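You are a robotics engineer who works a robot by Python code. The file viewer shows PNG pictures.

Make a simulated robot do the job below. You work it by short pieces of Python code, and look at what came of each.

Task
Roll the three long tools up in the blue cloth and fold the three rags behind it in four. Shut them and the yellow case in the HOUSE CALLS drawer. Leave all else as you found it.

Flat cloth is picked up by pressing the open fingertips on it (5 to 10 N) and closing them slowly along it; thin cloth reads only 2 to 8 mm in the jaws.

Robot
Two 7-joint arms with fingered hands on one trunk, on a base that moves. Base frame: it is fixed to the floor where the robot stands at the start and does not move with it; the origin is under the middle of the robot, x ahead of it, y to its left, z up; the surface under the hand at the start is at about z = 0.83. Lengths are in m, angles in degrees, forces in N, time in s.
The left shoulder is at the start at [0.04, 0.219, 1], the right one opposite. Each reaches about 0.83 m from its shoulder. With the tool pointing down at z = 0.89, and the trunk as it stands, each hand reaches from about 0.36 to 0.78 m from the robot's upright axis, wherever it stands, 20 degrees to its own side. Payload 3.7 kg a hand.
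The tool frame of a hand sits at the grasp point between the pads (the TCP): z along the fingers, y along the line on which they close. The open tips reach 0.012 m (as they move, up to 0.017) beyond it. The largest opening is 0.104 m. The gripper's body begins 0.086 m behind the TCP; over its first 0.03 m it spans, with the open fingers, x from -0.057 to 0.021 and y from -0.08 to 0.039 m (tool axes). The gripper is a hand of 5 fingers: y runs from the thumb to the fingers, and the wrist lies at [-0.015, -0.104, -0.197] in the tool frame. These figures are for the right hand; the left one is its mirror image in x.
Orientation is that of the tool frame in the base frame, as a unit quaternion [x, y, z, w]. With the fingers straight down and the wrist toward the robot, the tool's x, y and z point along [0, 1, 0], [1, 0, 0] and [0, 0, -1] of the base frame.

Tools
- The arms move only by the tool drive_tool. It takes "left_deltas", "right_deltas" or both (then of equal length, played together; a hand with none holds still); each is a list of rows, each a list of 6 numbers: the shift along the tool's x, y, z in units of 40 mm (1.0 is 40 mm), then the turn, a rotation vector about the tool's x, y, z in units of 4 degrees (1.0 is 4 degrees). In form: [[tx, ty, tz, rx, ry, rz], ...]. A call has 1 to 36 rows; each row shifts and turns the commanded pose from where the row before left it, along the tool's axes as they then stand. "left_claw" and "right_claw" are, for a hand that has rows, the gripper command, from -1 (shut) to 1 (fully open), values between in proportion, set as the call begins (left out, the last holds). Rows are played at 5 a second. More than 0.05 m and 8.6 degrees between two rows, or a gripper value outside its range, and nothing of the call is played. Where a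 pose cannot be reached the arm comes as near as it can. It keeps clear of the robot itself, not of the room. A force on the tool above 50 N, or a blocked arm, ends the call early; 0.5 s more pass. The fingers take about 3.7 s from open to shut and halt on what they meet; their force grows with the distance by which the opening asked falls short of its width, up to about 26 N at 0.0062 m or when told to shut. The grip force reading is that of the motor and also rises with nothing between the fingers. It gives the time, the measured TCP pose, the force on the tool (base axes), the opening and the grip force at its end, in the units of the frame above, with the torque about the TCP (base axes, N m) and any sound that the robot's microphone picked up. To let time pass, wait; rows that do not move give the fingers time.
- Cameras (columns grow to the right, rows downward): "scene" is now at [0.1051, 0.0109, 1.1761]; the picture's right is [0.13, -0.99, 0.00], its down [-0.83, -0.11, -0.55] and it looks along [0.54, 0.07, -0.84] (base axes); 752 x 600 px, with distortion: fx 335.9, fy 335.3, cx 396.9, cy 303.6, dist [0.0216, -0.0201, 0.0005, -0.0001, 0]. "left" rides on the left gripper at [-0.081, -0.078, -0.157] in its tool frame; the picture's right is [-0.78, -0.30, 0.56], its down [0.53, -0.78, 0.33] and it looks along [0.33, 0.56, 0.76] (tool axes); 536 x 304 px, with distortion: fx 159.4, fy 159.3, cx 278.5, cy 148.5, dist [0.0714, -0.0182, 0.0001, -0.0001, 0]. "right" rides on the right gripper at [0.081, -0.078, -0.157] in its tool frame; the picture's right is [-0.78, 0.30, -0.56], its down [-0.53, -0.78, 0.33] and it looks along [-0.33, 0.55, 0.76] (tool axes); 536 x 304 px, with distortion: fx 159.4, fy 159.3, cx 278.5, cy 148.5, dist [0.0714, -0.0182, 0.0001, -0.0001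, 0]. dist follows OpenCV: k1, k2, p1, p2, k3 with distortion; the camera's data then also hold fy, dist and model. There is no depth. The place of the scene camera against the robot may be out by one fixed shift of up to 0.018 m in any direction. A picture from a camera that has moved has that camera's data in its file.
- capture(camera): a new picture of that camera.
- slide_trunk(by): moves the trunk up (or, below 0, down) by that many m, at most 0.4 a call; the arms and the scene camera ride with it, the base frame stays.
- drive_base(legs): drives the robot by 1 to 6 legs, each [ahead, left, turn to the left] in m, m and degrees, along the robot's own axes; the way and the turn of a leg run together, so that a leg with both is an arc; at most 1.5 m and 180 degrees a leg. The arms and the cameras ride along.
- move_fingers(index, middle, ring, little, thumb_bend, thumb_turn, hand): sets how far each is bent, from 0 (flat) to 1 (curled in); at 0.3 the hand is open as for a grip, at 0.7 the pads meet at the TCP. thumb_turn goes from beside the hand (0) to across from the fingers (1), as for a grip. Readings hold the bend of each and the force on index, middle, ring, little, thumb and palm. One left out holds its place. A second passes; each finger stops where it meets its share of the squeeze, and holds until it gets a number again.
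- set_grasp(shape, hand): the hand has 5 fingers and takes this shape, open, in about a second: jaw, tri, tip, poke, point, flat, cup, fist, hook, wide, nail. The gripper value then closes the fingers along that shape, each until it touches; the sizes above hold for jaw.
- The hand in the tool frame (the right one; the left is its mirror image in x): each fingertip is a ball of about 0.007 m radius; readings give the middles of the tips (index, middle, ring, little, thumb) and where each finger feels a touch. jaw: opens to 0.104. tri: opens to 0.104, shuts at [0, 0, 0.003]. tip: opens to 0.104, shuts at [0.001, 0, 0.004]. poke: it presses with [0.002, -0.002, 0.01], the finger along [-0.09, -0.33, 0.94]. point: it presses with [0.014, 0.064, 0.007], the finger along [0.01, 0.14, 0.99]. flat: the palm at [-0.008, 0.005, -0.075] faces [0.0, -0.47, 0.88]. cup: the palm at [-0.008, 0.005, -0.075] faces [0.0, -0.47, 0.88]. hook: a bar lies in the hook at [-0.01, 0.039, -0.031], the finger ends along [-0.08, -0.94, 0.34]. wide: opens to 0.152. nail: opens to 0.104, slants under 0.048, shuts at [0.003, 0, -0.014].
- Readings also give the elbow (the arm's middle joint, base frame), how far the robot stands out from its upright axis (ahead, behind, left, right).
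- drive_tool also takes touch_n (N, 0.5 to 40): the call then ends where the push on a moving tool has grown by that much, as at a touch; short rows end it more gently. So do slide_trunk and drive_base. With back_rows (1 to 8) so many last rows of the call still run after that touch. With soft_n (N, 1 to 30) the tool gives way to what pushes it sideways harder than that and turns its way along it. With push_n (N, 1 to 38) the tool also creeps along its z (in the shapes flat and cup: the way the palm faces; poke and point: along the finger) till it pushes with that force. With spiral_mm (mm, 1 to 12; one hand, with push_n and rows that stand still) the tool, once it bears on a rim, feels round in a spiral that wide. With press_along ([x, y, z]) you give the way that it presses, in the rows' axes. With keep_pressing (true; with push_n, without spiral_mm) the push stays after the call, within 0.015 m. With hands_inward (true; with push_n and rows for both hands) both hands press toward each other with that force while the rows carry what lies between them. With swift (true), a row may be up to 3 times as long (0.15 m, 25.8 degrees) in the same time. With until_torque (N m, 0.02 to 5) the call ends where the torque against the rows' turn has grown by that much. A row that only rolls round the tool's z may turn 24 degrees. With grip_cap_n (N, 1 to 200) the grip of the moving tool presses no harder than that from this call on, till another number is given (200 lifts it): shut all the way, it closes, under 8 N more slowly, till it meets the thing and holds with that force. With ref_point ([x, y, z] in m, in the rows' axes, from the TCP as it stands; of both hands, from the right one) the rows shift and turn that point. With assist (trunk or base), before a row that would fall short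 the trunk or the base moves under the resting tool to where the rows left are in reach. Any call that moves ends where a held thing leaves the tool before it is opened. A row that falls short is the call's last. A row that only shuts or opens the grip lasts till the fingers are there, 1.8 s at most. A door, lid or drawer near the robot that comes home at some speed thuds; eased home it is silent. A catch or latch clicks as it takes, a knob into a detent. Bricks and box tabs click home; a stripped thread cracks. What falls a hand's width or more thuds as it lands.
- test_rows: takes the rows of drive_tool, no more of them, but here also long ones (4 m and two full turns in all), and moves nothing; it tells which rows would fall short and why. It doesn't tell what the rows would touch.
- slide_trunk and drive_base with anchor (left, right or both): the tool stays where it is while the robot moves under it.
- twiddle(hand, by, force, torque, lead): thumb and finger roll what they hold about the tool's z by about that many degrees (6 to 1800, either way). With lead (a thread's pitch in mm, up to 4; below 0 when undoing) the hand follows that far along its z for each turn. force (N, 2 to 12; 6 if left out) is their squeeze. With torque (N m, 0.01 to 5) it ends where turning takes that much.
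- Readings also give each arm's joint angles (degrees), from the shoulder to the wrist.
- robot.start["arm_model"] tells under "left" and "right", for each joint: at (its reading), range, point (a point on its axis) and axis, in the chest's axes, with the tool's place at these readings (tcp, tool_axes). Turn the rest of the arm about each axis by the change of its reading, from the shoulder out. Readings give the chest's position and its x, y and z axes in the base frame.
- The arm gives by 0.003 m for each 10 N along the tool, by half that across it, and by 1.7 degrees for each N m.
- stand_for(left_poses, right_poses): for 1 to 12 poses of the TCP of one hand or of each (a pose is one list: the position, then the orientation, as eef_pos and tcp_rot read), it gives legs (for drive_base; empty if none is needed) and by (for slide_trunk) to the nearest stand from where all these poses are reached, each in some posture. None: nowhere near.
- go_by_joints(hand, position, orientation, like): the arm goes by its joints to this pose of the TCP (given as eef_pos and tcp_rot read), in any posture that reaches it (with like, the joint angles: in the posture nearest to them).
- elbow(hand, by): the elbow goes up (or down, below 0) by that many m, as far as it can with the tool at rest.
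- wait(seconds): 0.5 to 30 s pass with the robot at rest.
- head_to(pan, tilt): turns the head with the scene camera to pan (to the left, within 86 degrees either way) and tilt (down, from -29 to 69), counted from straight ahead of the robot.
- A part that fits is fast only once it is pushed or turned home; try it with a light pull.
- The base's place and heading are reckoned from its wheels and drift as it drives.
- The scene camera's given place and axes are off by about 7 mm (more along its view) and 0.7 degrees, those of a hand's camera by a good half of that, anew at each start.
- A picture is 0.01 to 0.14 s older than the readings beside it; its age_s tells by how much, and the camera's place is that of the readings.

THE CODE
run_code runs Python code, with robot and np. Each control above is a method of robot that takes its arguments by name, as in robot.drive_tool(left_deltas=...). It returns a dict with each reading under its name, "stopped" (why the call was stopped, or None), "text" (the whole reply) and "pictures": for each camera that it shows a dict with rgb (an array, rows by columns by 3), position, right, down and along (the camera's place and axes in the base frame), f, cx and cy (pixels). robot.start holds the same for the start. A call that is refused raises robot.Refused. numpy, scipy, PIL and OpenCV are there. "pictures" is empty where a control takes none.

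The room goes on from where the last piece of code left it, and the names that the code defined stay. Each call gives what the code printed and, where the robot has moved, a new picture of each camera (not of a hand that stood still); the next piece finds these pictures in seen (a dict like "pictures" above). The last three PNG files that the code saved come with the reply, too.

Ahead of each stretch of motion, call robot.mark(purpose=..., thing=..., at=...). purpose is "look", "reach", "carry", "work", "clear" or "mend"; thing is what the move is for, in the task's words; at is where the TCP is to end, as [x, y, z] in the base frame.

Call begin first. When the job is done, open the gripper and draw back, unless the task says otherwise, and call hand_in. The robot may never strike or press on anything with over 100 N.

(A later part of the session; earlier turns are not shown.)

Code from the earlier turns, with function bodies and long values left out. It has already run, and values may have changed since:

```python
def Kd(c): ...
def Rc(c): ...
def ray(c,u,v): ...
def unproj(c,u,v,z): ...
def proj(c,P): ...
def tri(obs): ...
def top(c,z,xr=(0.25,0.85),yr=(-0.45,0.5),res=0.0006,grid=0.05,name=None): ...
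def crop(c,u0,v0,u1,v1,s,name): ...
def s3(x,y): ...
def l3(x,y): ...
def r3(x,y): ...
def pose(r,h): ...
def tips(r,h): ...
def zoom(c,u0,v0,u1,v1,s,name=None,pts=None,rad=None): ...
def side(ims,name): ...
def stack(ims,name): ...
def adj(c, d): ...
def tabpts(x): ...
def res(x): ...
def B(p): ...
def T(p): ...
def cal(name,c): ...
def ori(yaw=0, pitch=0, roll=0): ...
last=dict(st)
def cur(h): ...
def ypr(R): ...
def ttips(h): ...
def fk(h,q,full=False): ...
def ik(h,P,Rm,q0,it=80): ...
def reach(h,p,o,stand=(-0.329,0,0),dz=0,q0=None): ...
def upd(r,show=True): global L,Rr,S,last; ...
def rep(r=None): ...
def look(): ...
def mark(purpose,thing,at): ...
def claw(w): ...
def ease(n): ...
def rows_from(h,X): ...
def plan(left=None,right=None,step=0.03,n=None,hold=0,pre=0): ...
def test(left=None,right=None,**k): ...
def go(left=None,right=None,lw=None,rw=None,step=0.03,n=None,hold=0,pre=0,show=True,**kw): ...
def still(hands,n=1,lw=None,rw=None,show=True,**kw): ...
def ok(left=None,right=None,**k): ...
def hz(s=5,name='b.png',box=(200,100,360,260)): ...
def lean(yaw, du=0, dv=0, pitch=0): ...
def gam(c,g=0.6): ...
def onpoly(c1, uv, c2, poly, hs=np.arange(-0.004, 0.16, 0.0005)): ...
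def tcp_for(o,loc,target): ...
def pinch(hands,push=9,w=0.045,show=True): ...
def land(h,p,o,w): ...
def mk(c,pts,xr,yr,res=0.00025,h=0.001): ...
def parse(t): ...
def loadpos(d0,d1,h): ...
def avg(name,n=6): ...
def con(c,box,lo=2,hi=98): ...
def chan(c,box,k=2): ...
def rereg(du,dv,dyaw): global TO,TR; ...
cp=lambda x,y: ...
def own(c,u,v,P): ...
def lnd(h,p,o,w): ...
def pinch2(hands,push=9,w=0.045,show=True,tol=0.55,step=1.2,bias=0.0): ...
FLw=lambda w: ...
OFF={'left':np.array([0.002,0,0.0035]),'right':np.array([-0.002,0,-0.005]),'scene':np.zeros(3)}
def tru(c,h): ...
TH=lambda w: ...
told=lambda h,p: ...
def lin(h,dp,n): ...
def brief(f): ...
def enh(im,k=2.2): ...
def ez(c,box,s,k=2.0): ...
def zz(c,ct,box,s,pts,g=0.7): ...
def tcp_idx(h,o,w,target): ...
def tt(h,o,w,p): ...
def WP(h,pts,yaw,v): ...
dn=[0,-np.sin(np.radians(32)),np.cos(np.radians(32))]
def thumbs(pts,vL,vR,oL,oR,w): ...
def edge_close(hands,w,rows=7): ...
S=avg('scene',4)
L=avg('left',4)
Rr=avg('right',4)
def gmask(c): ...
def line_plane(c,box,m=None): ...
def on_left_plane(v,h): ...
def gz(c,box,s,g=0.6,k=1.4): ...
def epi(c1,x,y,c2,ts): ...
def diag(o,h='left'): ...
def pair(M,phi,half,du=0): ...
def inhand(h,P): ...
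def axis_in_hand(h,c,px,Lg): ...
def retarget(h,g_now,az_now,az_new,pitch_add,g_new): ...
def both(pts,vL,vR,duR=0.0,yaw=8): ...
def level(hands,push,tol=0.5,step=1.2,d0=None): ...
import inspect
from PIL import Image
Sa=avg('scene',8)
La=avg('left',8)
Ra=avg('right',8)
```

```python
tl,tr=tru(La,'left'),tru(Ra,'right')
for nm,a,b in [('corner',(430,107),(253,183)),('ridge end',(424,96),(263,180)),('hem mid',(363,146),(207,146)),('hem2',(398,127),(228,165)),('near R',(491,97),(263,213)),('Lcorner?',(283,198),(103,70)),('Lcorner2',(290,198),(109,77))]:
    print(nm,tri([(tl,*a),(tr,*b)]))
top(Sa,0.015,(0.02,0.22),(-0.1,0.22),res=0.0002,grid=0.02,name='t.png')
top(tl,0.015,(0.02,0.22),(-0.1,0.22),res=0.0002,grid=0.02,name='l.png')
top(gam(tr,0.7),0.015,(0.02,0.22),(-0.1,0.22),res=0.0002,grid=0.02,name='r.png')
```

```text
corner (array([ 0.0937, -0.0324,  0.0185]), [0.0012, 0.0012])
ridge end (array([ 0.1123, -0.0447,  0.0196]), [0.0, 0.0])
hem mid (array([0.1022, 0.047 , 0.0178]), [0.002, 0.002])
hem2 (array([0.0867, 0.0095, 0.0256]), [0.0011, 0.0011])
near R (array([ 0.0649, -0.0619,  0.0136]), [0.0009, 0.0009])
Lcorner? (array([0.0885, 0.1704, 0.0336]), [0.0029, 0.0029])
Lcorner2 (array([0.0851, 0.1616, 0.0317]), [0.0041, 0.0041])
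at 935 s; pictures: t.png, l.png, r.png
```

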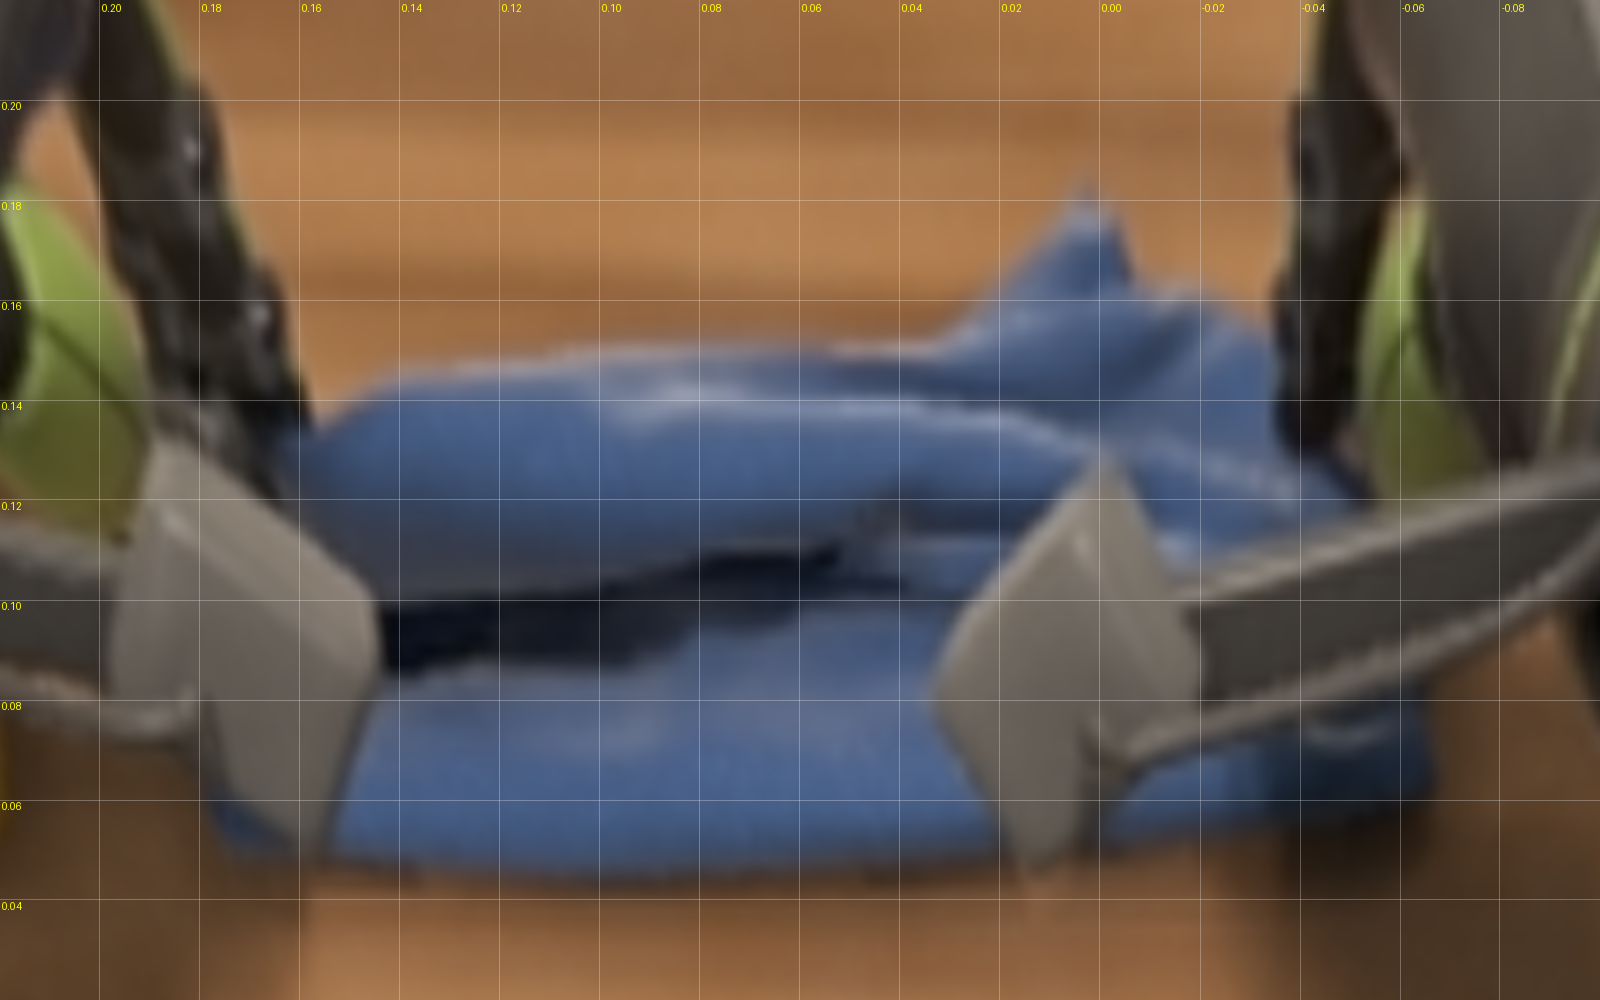

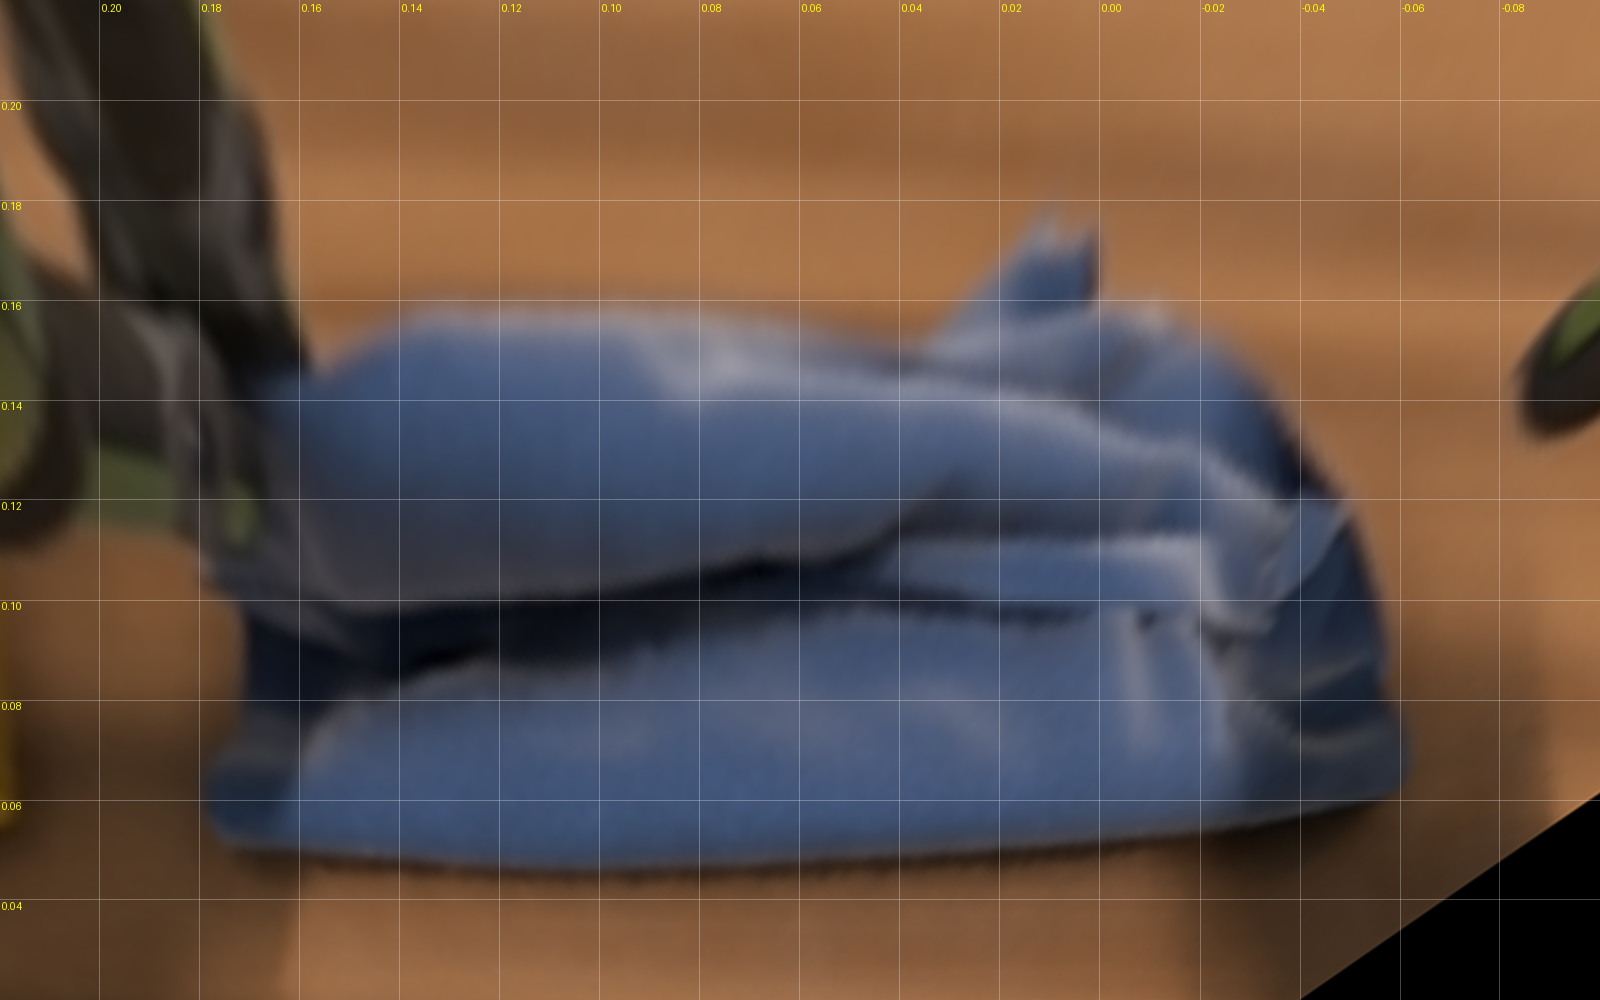

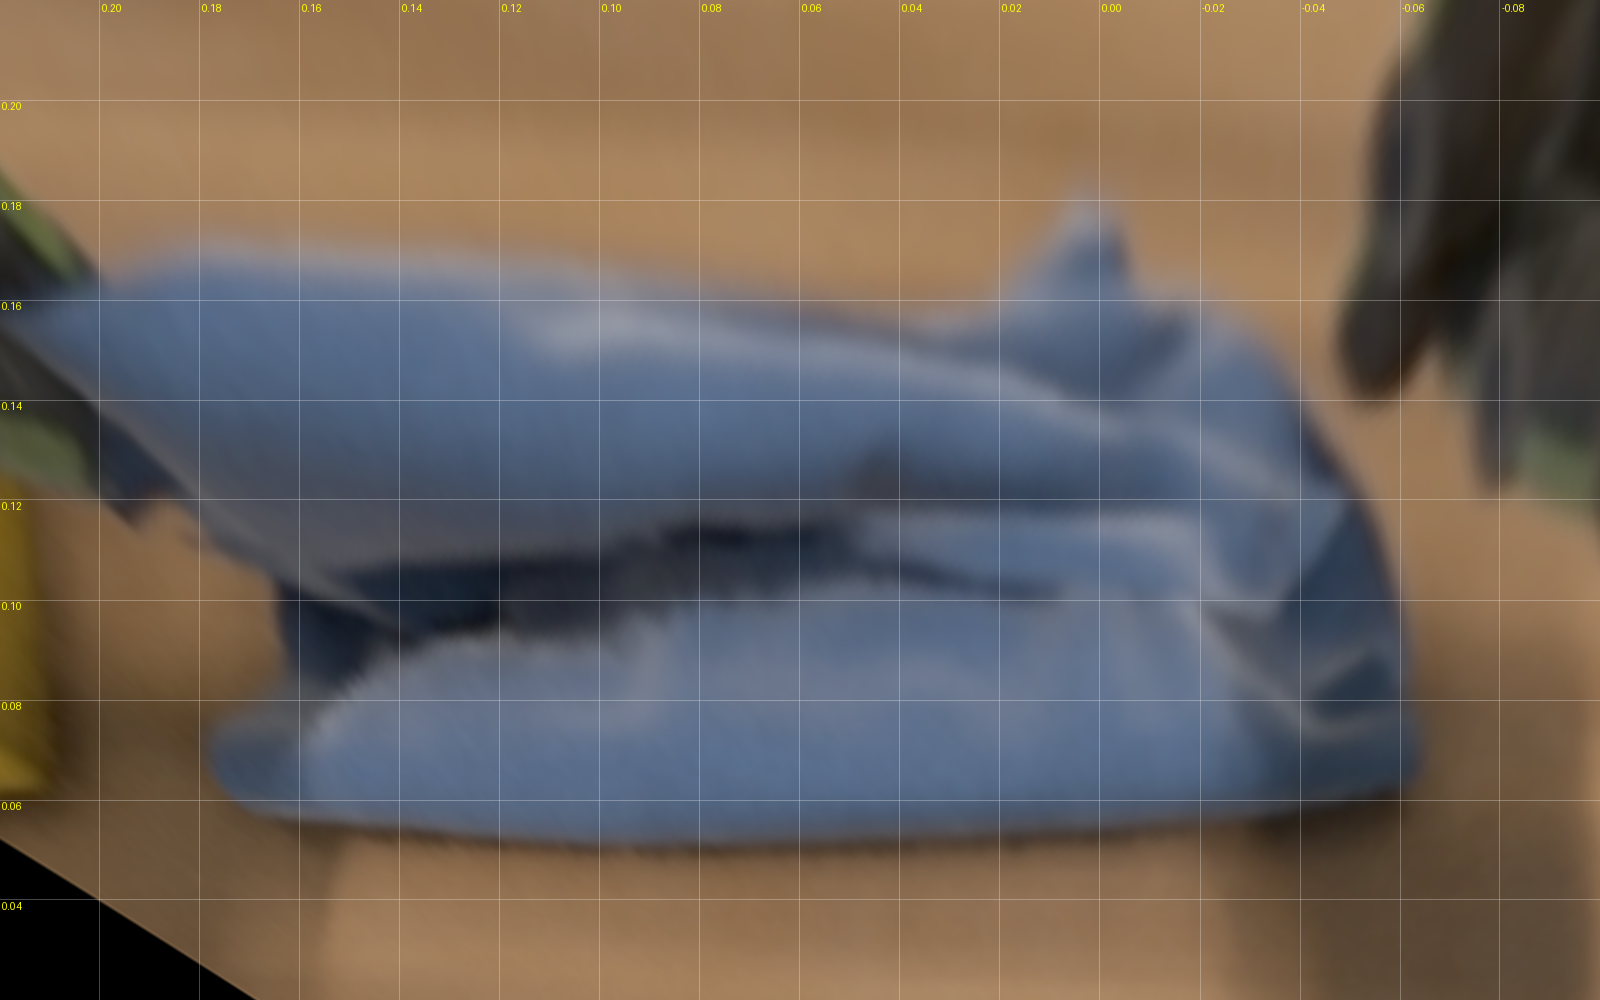

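```python
Rw=[((0.12,-0.04,0.08),(18,14,3)),((0.172,-0.018,0.062),(25,0,4))]
if ok(None,Rw):
    mark('mend','blue cloth',(0.172,-0.018,0.062))
    go(None,Rw,rw=0.04)
look()
Sa=avg('scene',6); La=avg('left',6); Ra=avg('right',6)
gz(Sa,(280,170,450,265),10,0.7,1.4).save('s.png')
gz(La,(270,60,500,235),8,0.7,1.4).save('l.png')
gz(Ra,(60,20,340,280),6,0.6,1.4).save('r.png')
```

```text
 t940.4 L [0.0758 0.1567 0.0612] [-10.2  27.5  -2.2] F [0.2 1.2 0. ] w 0.0 g 25.4 ff [0.0, 0.0, 0.0, 0.0, 0.0, 0.0] q [  91   54 -106  121   15  -55   91]
 t940.4 R [ 0.172  -0.0177  0.0618] [24.8 -0.   4.6] F [-0.  -0.4 -0.1] w 0.0402 g 0.0 ff [0.0, 0.0, 0.1, 0.1, 0.0, 0.0] q [ 91  18 -91  66  78 -54  29]
   right joints allow a turn about the tool's z of : [80.0, -50.0]
at 941 s; pictures: scene, right, s.png, l.png, r.png
```

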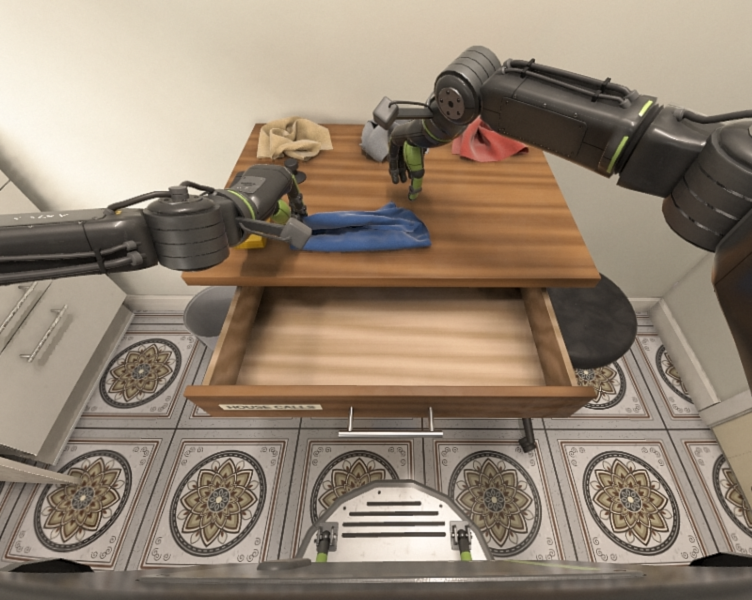

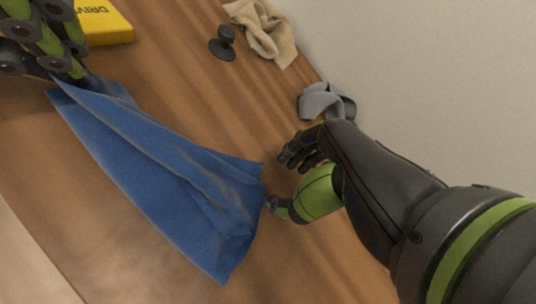

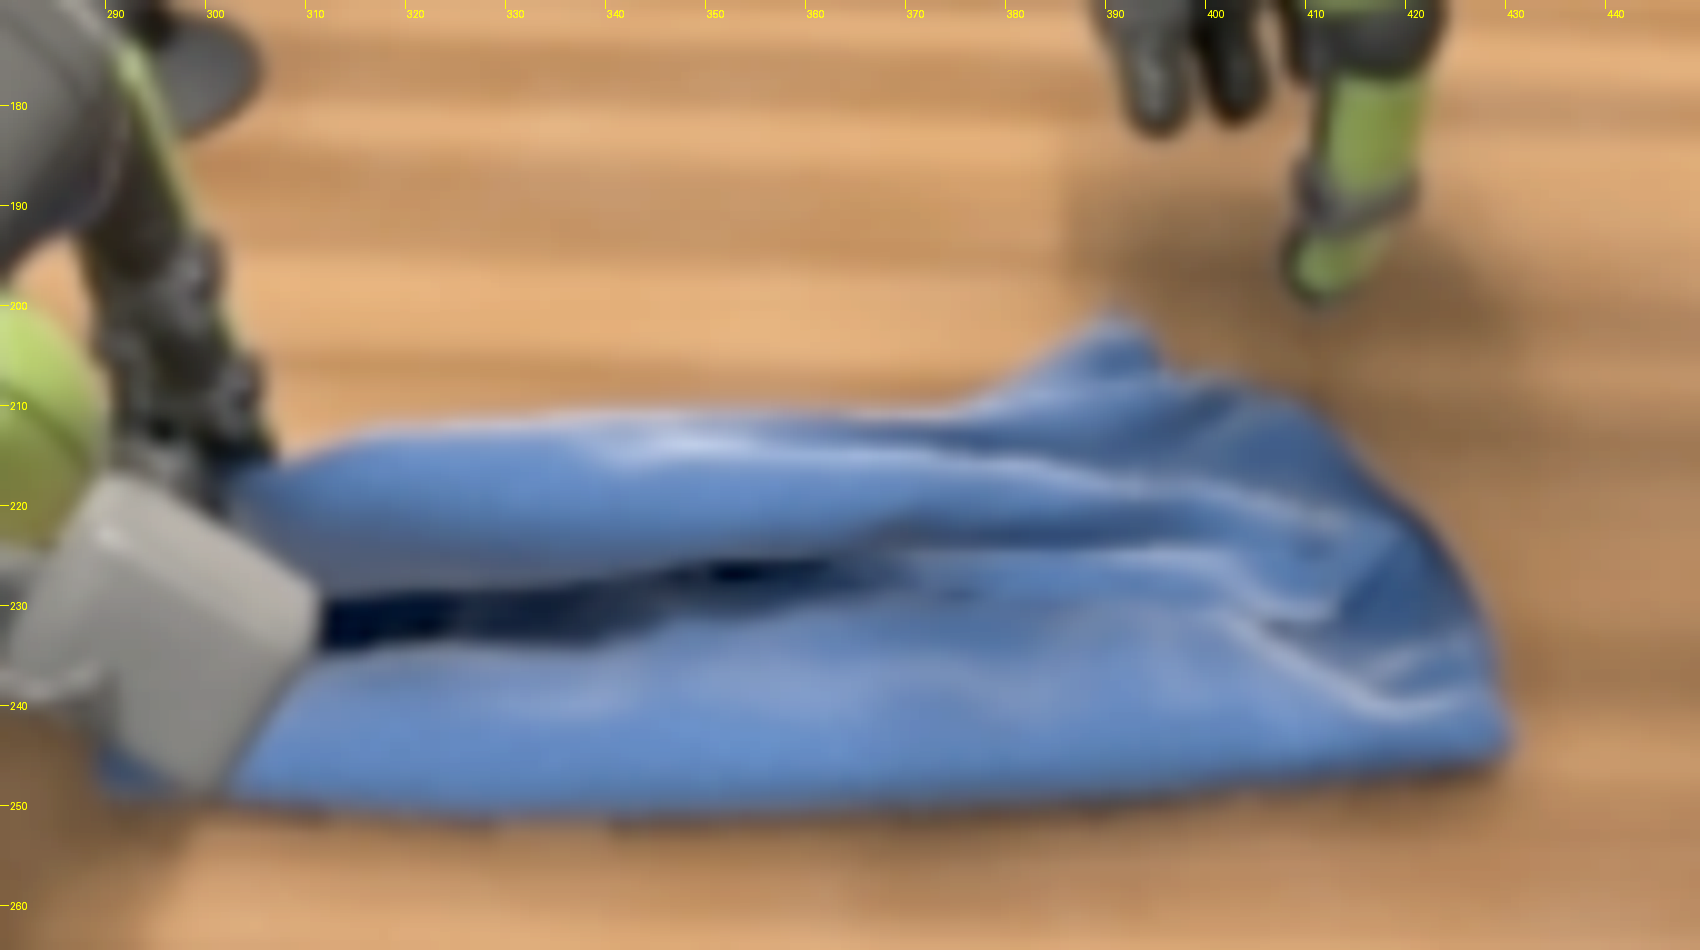

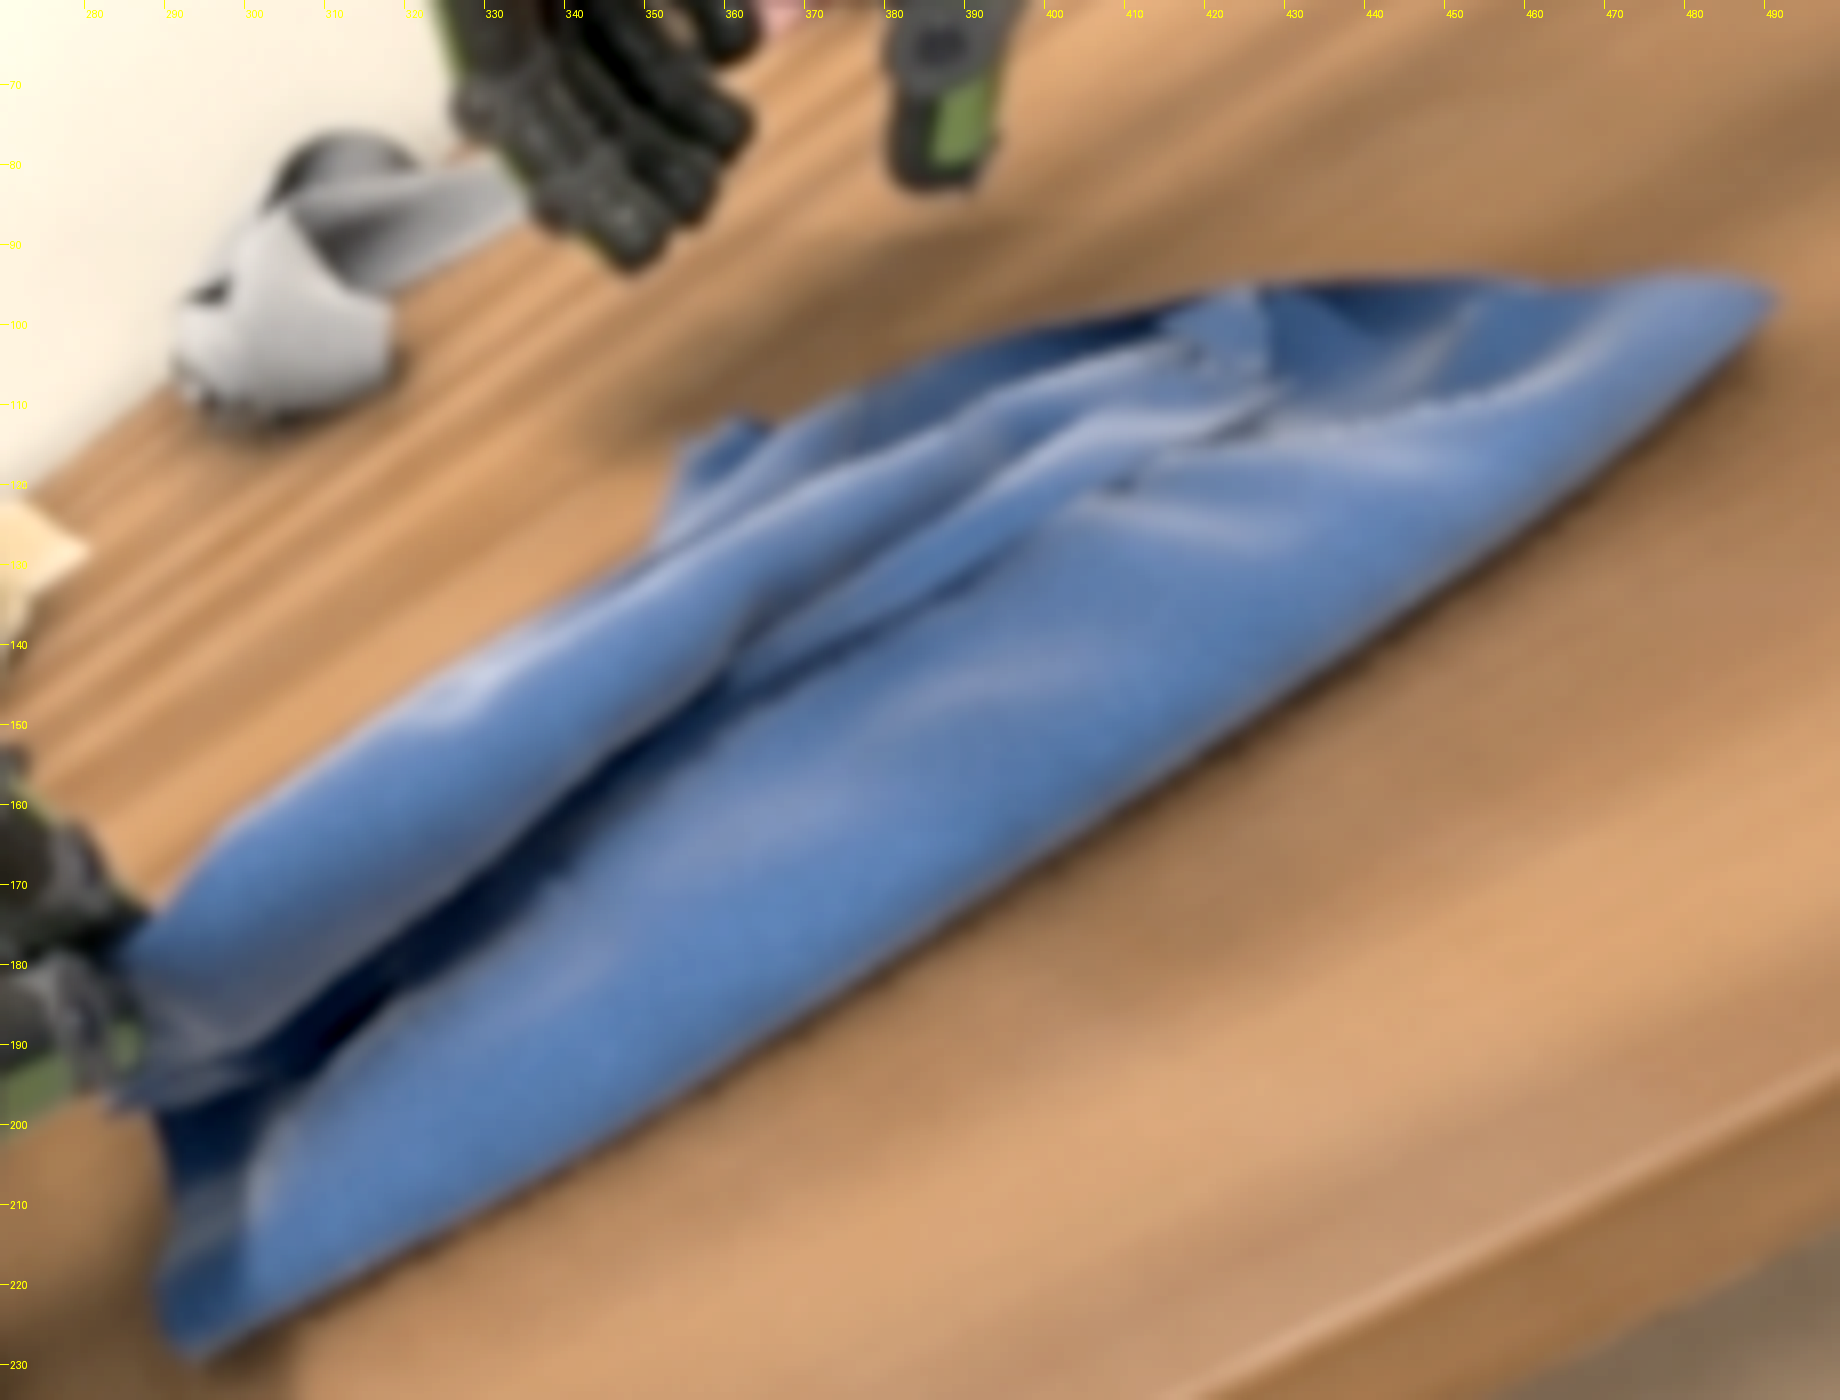

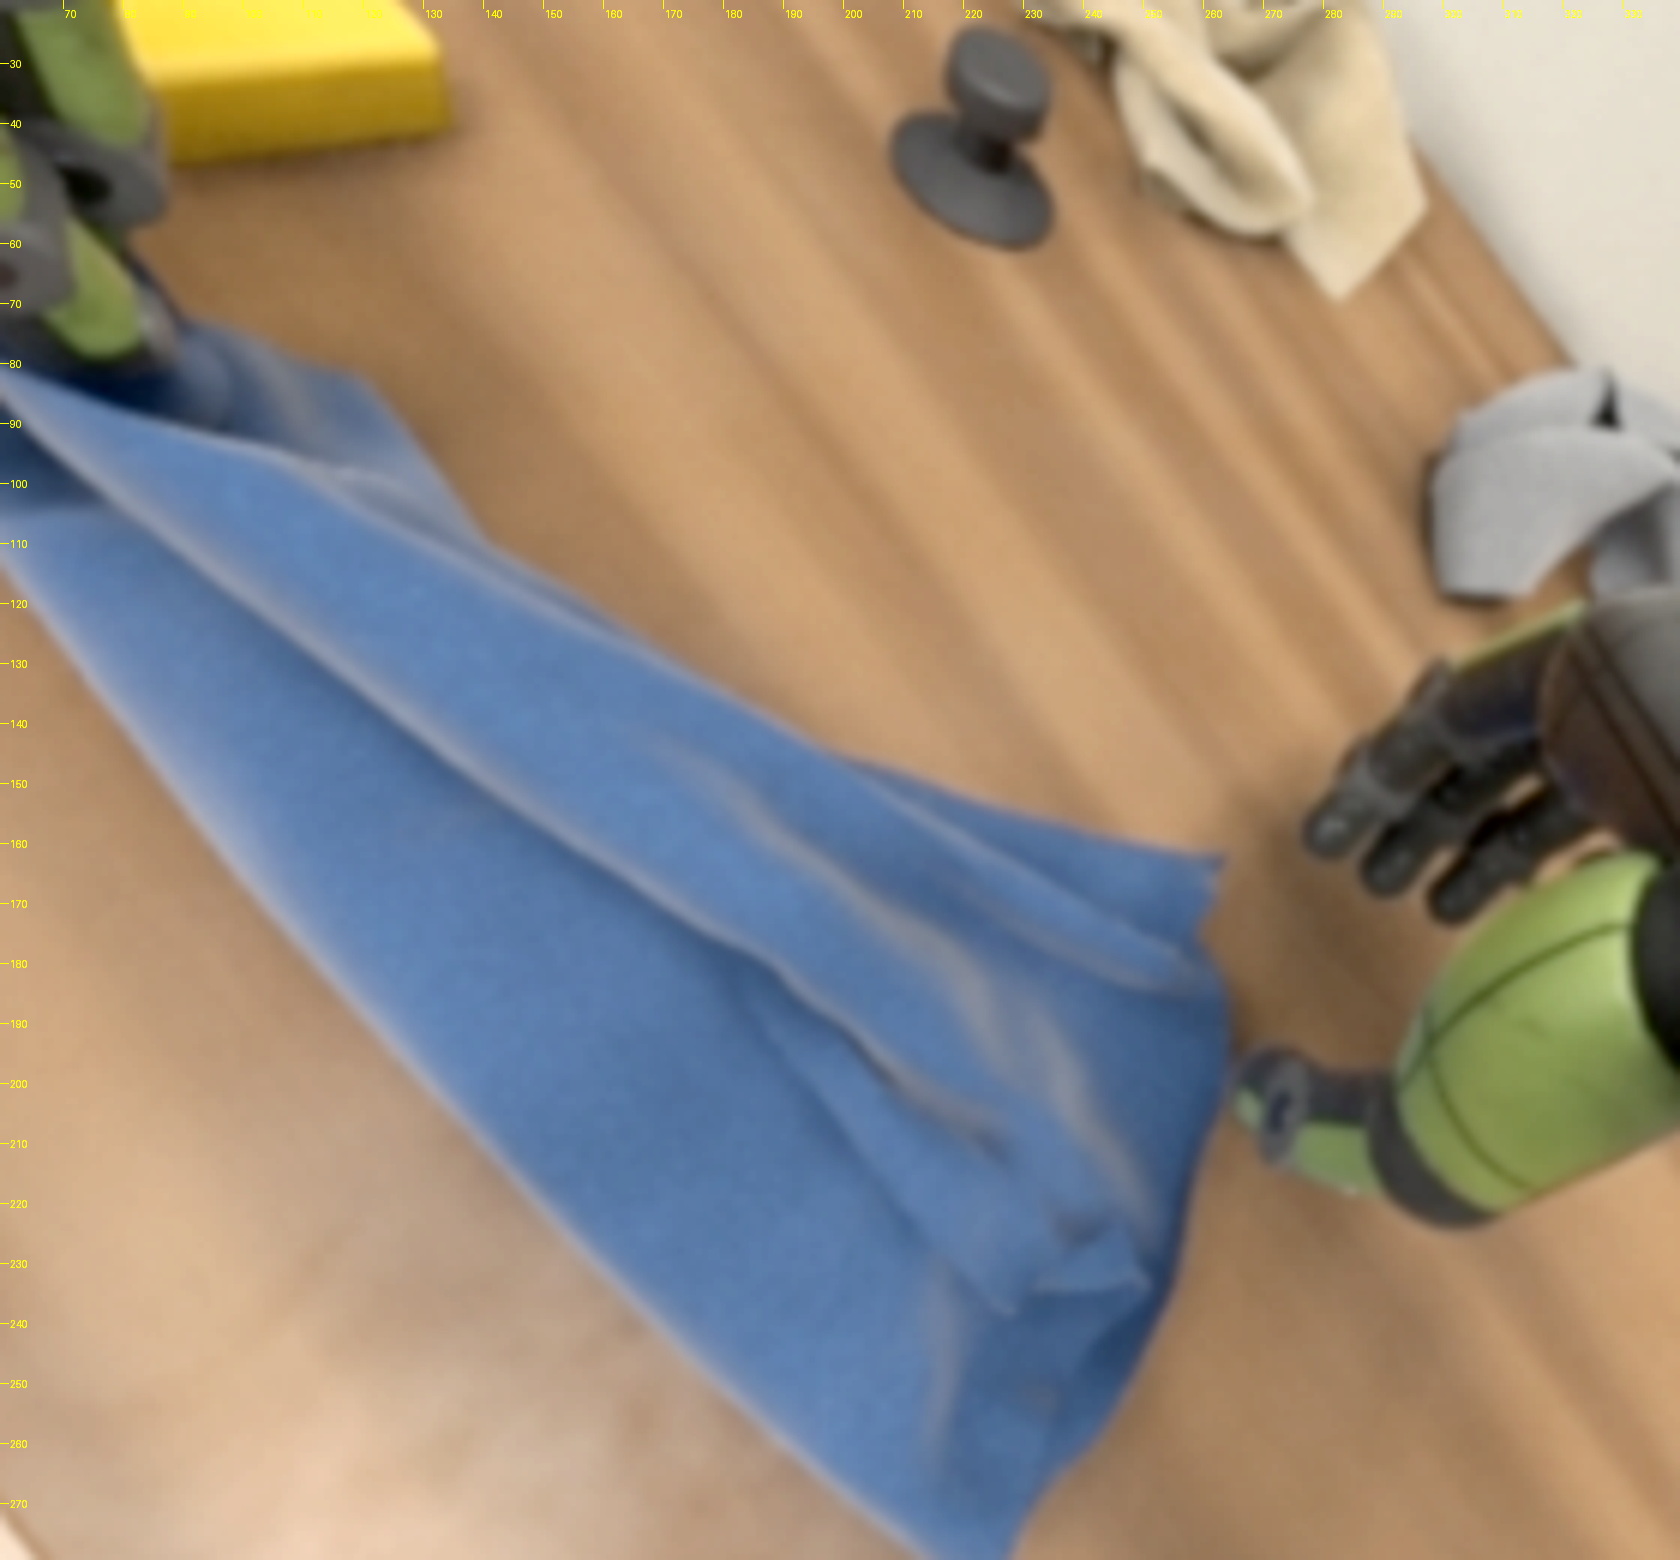

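```python
tl,tr2=tru(La,'left'),tru(Ra,'right')
print(tri([(tr2,264,162.5),(tr,251,148)]),tri([(tr2,264,162.5),(tr,249,143)]))
print(tri([(tr2,264,162.5),(tl,363,111)]),tri([(tr2,264,162.5),(tl,355,114)]))
print(tri([(tr2,264,162.5),(Sa,391,201.5)]),tri([(tr2,264,162.5),(Sa,394,203)]))
for z in (0.002,0.008,0.014,0.02): print(z,unproj(tr2,264,162.5,z),unproj(tr2,259,176,z),unproj(tr2,264,188,z),unproj(tr2,230,156,z))
side([ez(Ra,(200,130,300,230),9,2.0),ez(Sa,(365,185,425,235),15,2.0)],'r.png')
side([ez(La,(335,95,395,145),15,2.0),ez(tr,(220,125,280,175),15,2.0)],'l.png')
```

```text
(array([ 0.201 ,  0.001 , -0.0021]), [0.0053, 0.0053]) (array([0.1953, 0.0058, 0.0077]), [0.0008, 0.0008])
(array([0.1892, 0.0003, 0.0087]), [0.0079, 0.0079]) (array([0.1958, 0.0051, 0.0051]), [0.0016, 0.0016])
(array([ 0.2021,  0.0046, -0.0034]), [0.0016, 0.0016]) (array([ 0.2066,  0.0014, -0.0108]), [0.0046, 0.0046])
0.002 [0.1987 0.0064 0.002 ] [ 0.1777 -0.0044  0.002 ] [ 0.1721 -0.0225  0.002 ] [0.1619 0.044  0.002 ]
0.008 [0.1951 0.0066 0.008 ] [ 0.1747 -0.0039  0.008 ] [ 0.1693 -0.0215  0.008 ] [0.1593 0.0432 0.008 ]
0.014 [0.1915 0.0068 0.014 ] [ 0.1717 -0.0034  0.014 ] [ 0.1664 -0.0205  0.014 ] [0.1568 0.0423 0.014 ]
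0.02 [0.188 0.007 0.02 ] [ 0.1687 -0.003   0.02  ] [ 0.1636 -0.0195  0.02  ] [0.1542 0.0414 0.02  ]
at 941 s; pictures: r.png, l.png
```

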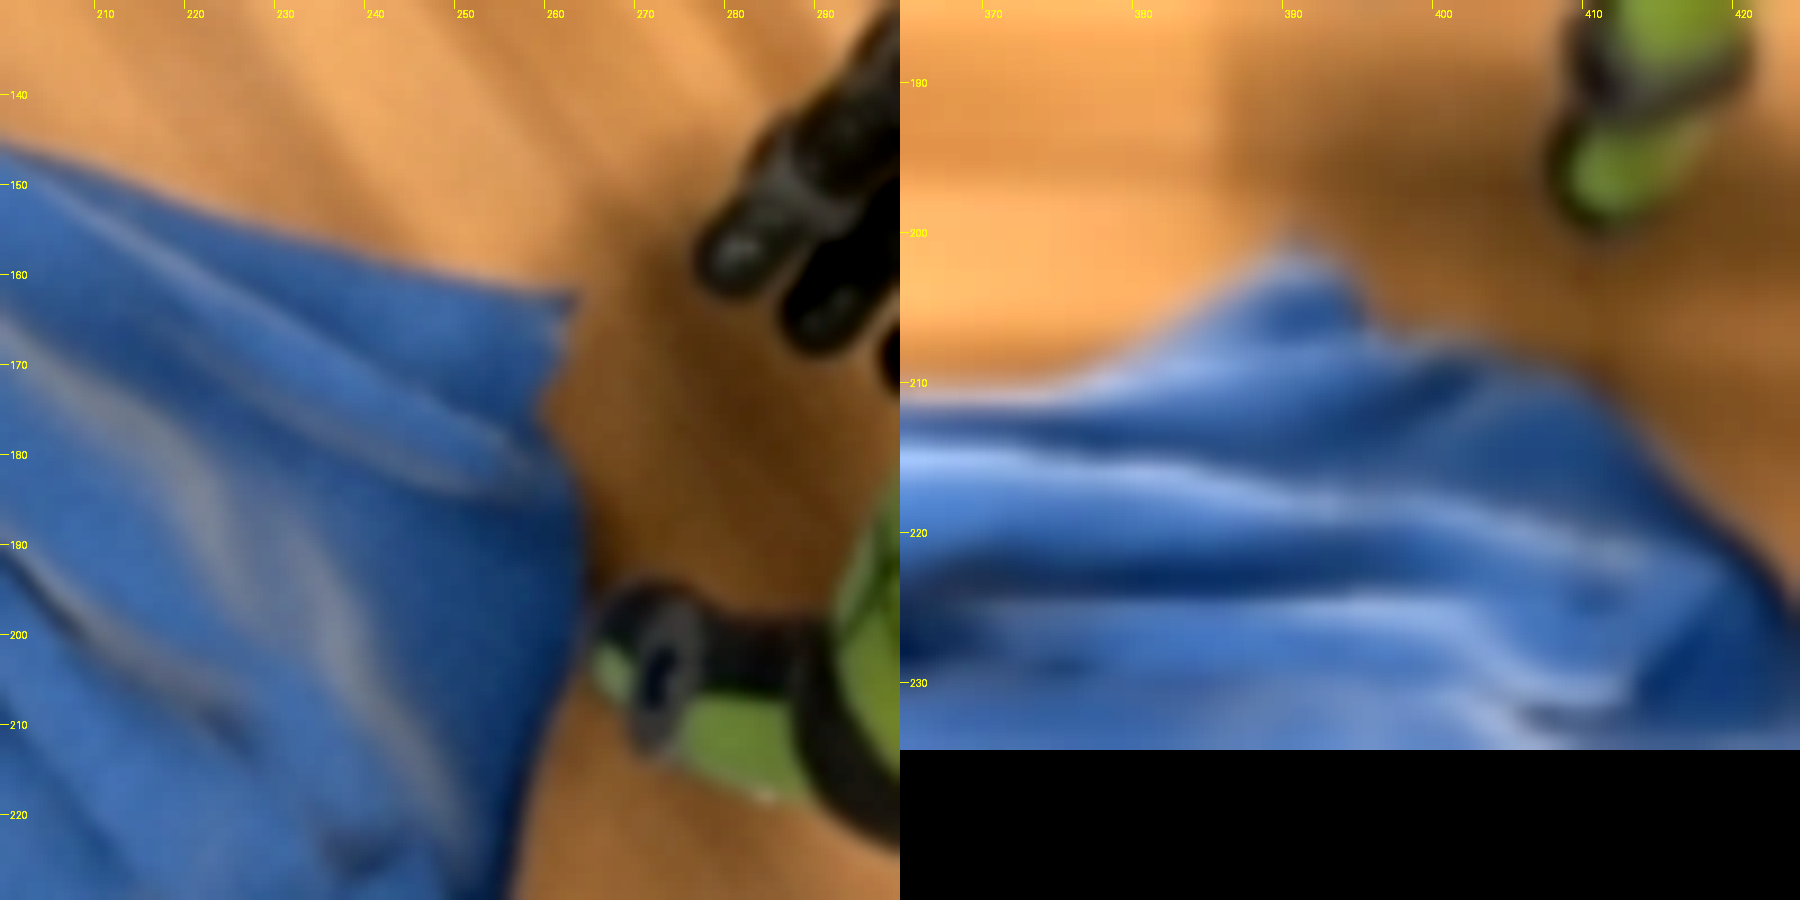

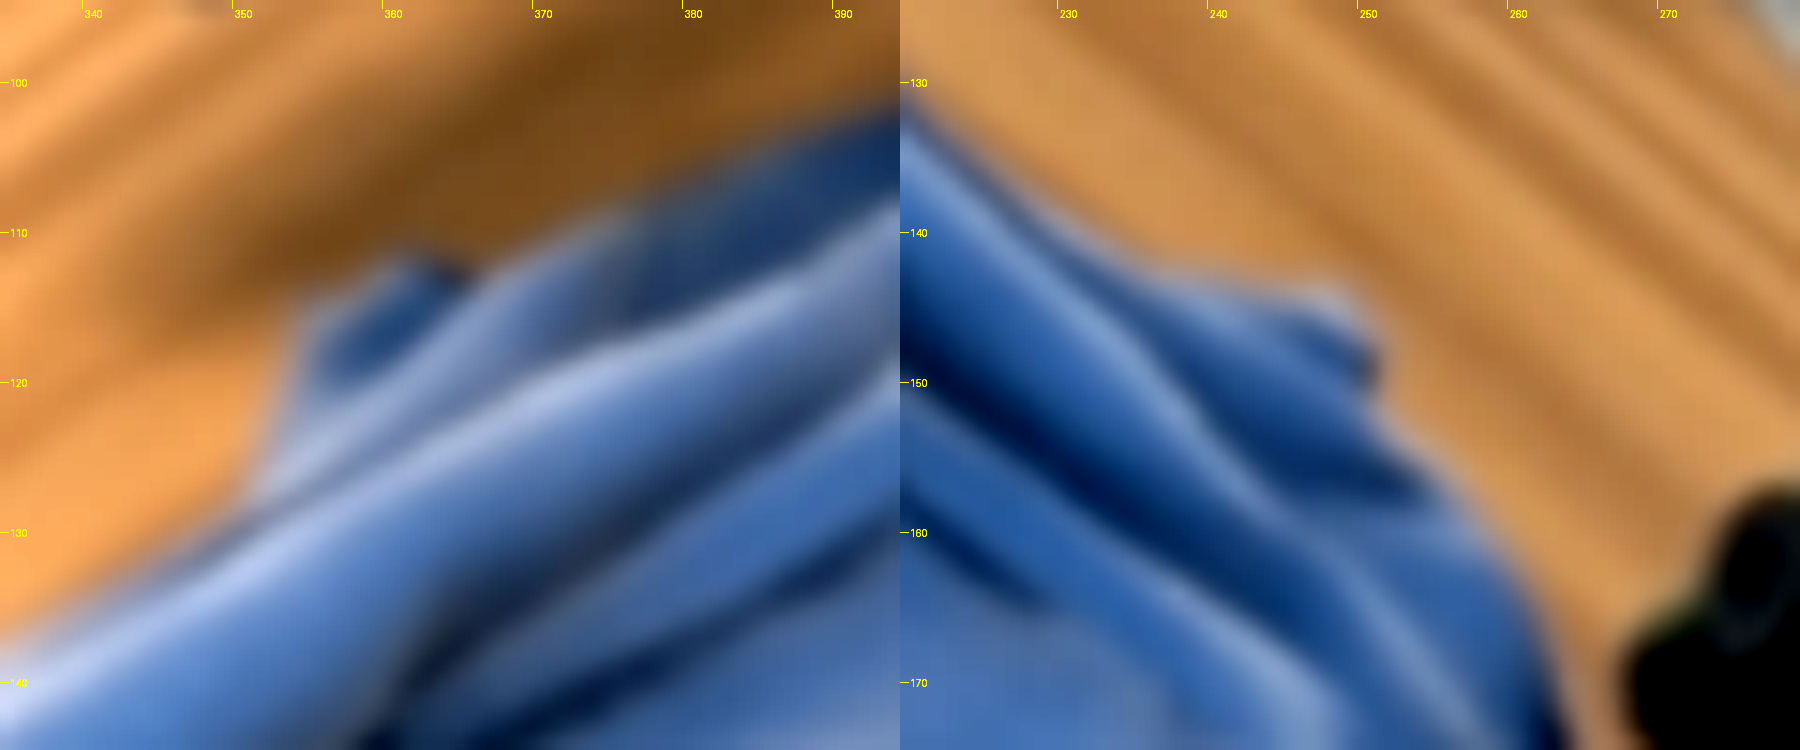

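```python
o=(22,-1,3); w=0.036
p1=tt('right',o,w,(0.164,0.006,0.035)); p2=tt('right',o,w,(0.164,0.006,0.014))
print(p1,p2)
mark('reach','blue cloth',p2)
go(None,[(p1,o),(p2,o)],rw=w,n=6)
d0=dict(last)
print(ttips('right')+OFF['right'])
kw=level(['right'],5,d0=d0)
rep(); print(ttips('right')+OFF['right'])
Ra=avg('right',4);La=avg('left',4)
side([ez(Ra,(200,110,320,230),8,1.6),ez(La,(320,70,420,160),9,1.6)],'r.png')
```

```text
[0.1897 0.0154 0.0426] [0.1897 0.0154 0.0216]
 t943.6 L [0.0757 0.1568 0.0611] [-10.2  27.5  -2.2] F [-0.1  1.1  0. ] w 0.0 g 25.8 ff [0.0, 0.0, 0.1, 0.1, 0.1, 0.0] q [  91   54 -106  121   15  -55   91]
 t943.6 R [0.1903 0.0155 0.0215] [22.2 -1.   2.7] F [ 0.  -0.6 -0.1] w 0.0351 g 0.1 ff [0.1, 0.1, 0.1, 0.0, 0.0, 0.0] q [ 88   8 -94  54  76 -52  30]
   right joints allow a turn about the tool's z of : [60.0, -40.0]
[[ 0.2088  0.0305  0.0125]
 [ 0.2157  0.0147  0.0112]
 [ 0.2227  0.0003  0.0142]
 [ 0.2312 -0.0142  0.026 ]
 [ 0.1641  0.0053  0.0143]]
right load at 0.0008 0.0246 of 0.025 [-0.  -0.1 -3.4] [22.2 -0.8  2.7] [0.191  0.0154 0.0179] [1.8, 1.7, 0.0, 0.0, 0.0, 0.0]
right load at -0.0052 -0.0295 of 0.025 [ 0.6 -0.2 -4.9] [22.1  0.2  2.8] [0.1908 0.0152 0.018 ] [0.0, 0.0, 0.0, 0.1, 0.0, 0.1]
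right load at -0.0022 0.0232 of 0.025 [-0.2 -0.2 -4.4] [22.1 -0.8  2.7] [0.1915 0.0156 0.0177] [2.4, 2.0, 0.1, 0.0, 0.0, 0.0]
 t945.6 L [0.0757 0.1569 0.061 ] [-10.2  27.5  -2.2] F [-0.2  1.1  0.1] w 0.0 g 25.9 ff [0.0, 0.1, 0.0, 0.0, 0.0, 0.1] q [  91   54 -106  121   15  -55   91]
 t945.6 R [0.1915 0.0156 0.0177] [22.1 -0.8  2.7] F [ 0.1 -1.   4.3] w 0.0354 g 0.2 ff [2.4, 2.0, 0.1, 0.0, 0.0, 0.0] q [ 87   8 -94  53  76 -51  30]
[[ 0.21    0.0306  0.0087]
 [ 0.2169  0.0148  0.0074]
 [ 0.2238  0.0003  0.0105]
 [ 0.2323 -0.0141  0.0223]
 [ 0.1653  0.0054  0.0104]]
at 946 s; pictures: scene, right, r.png
```

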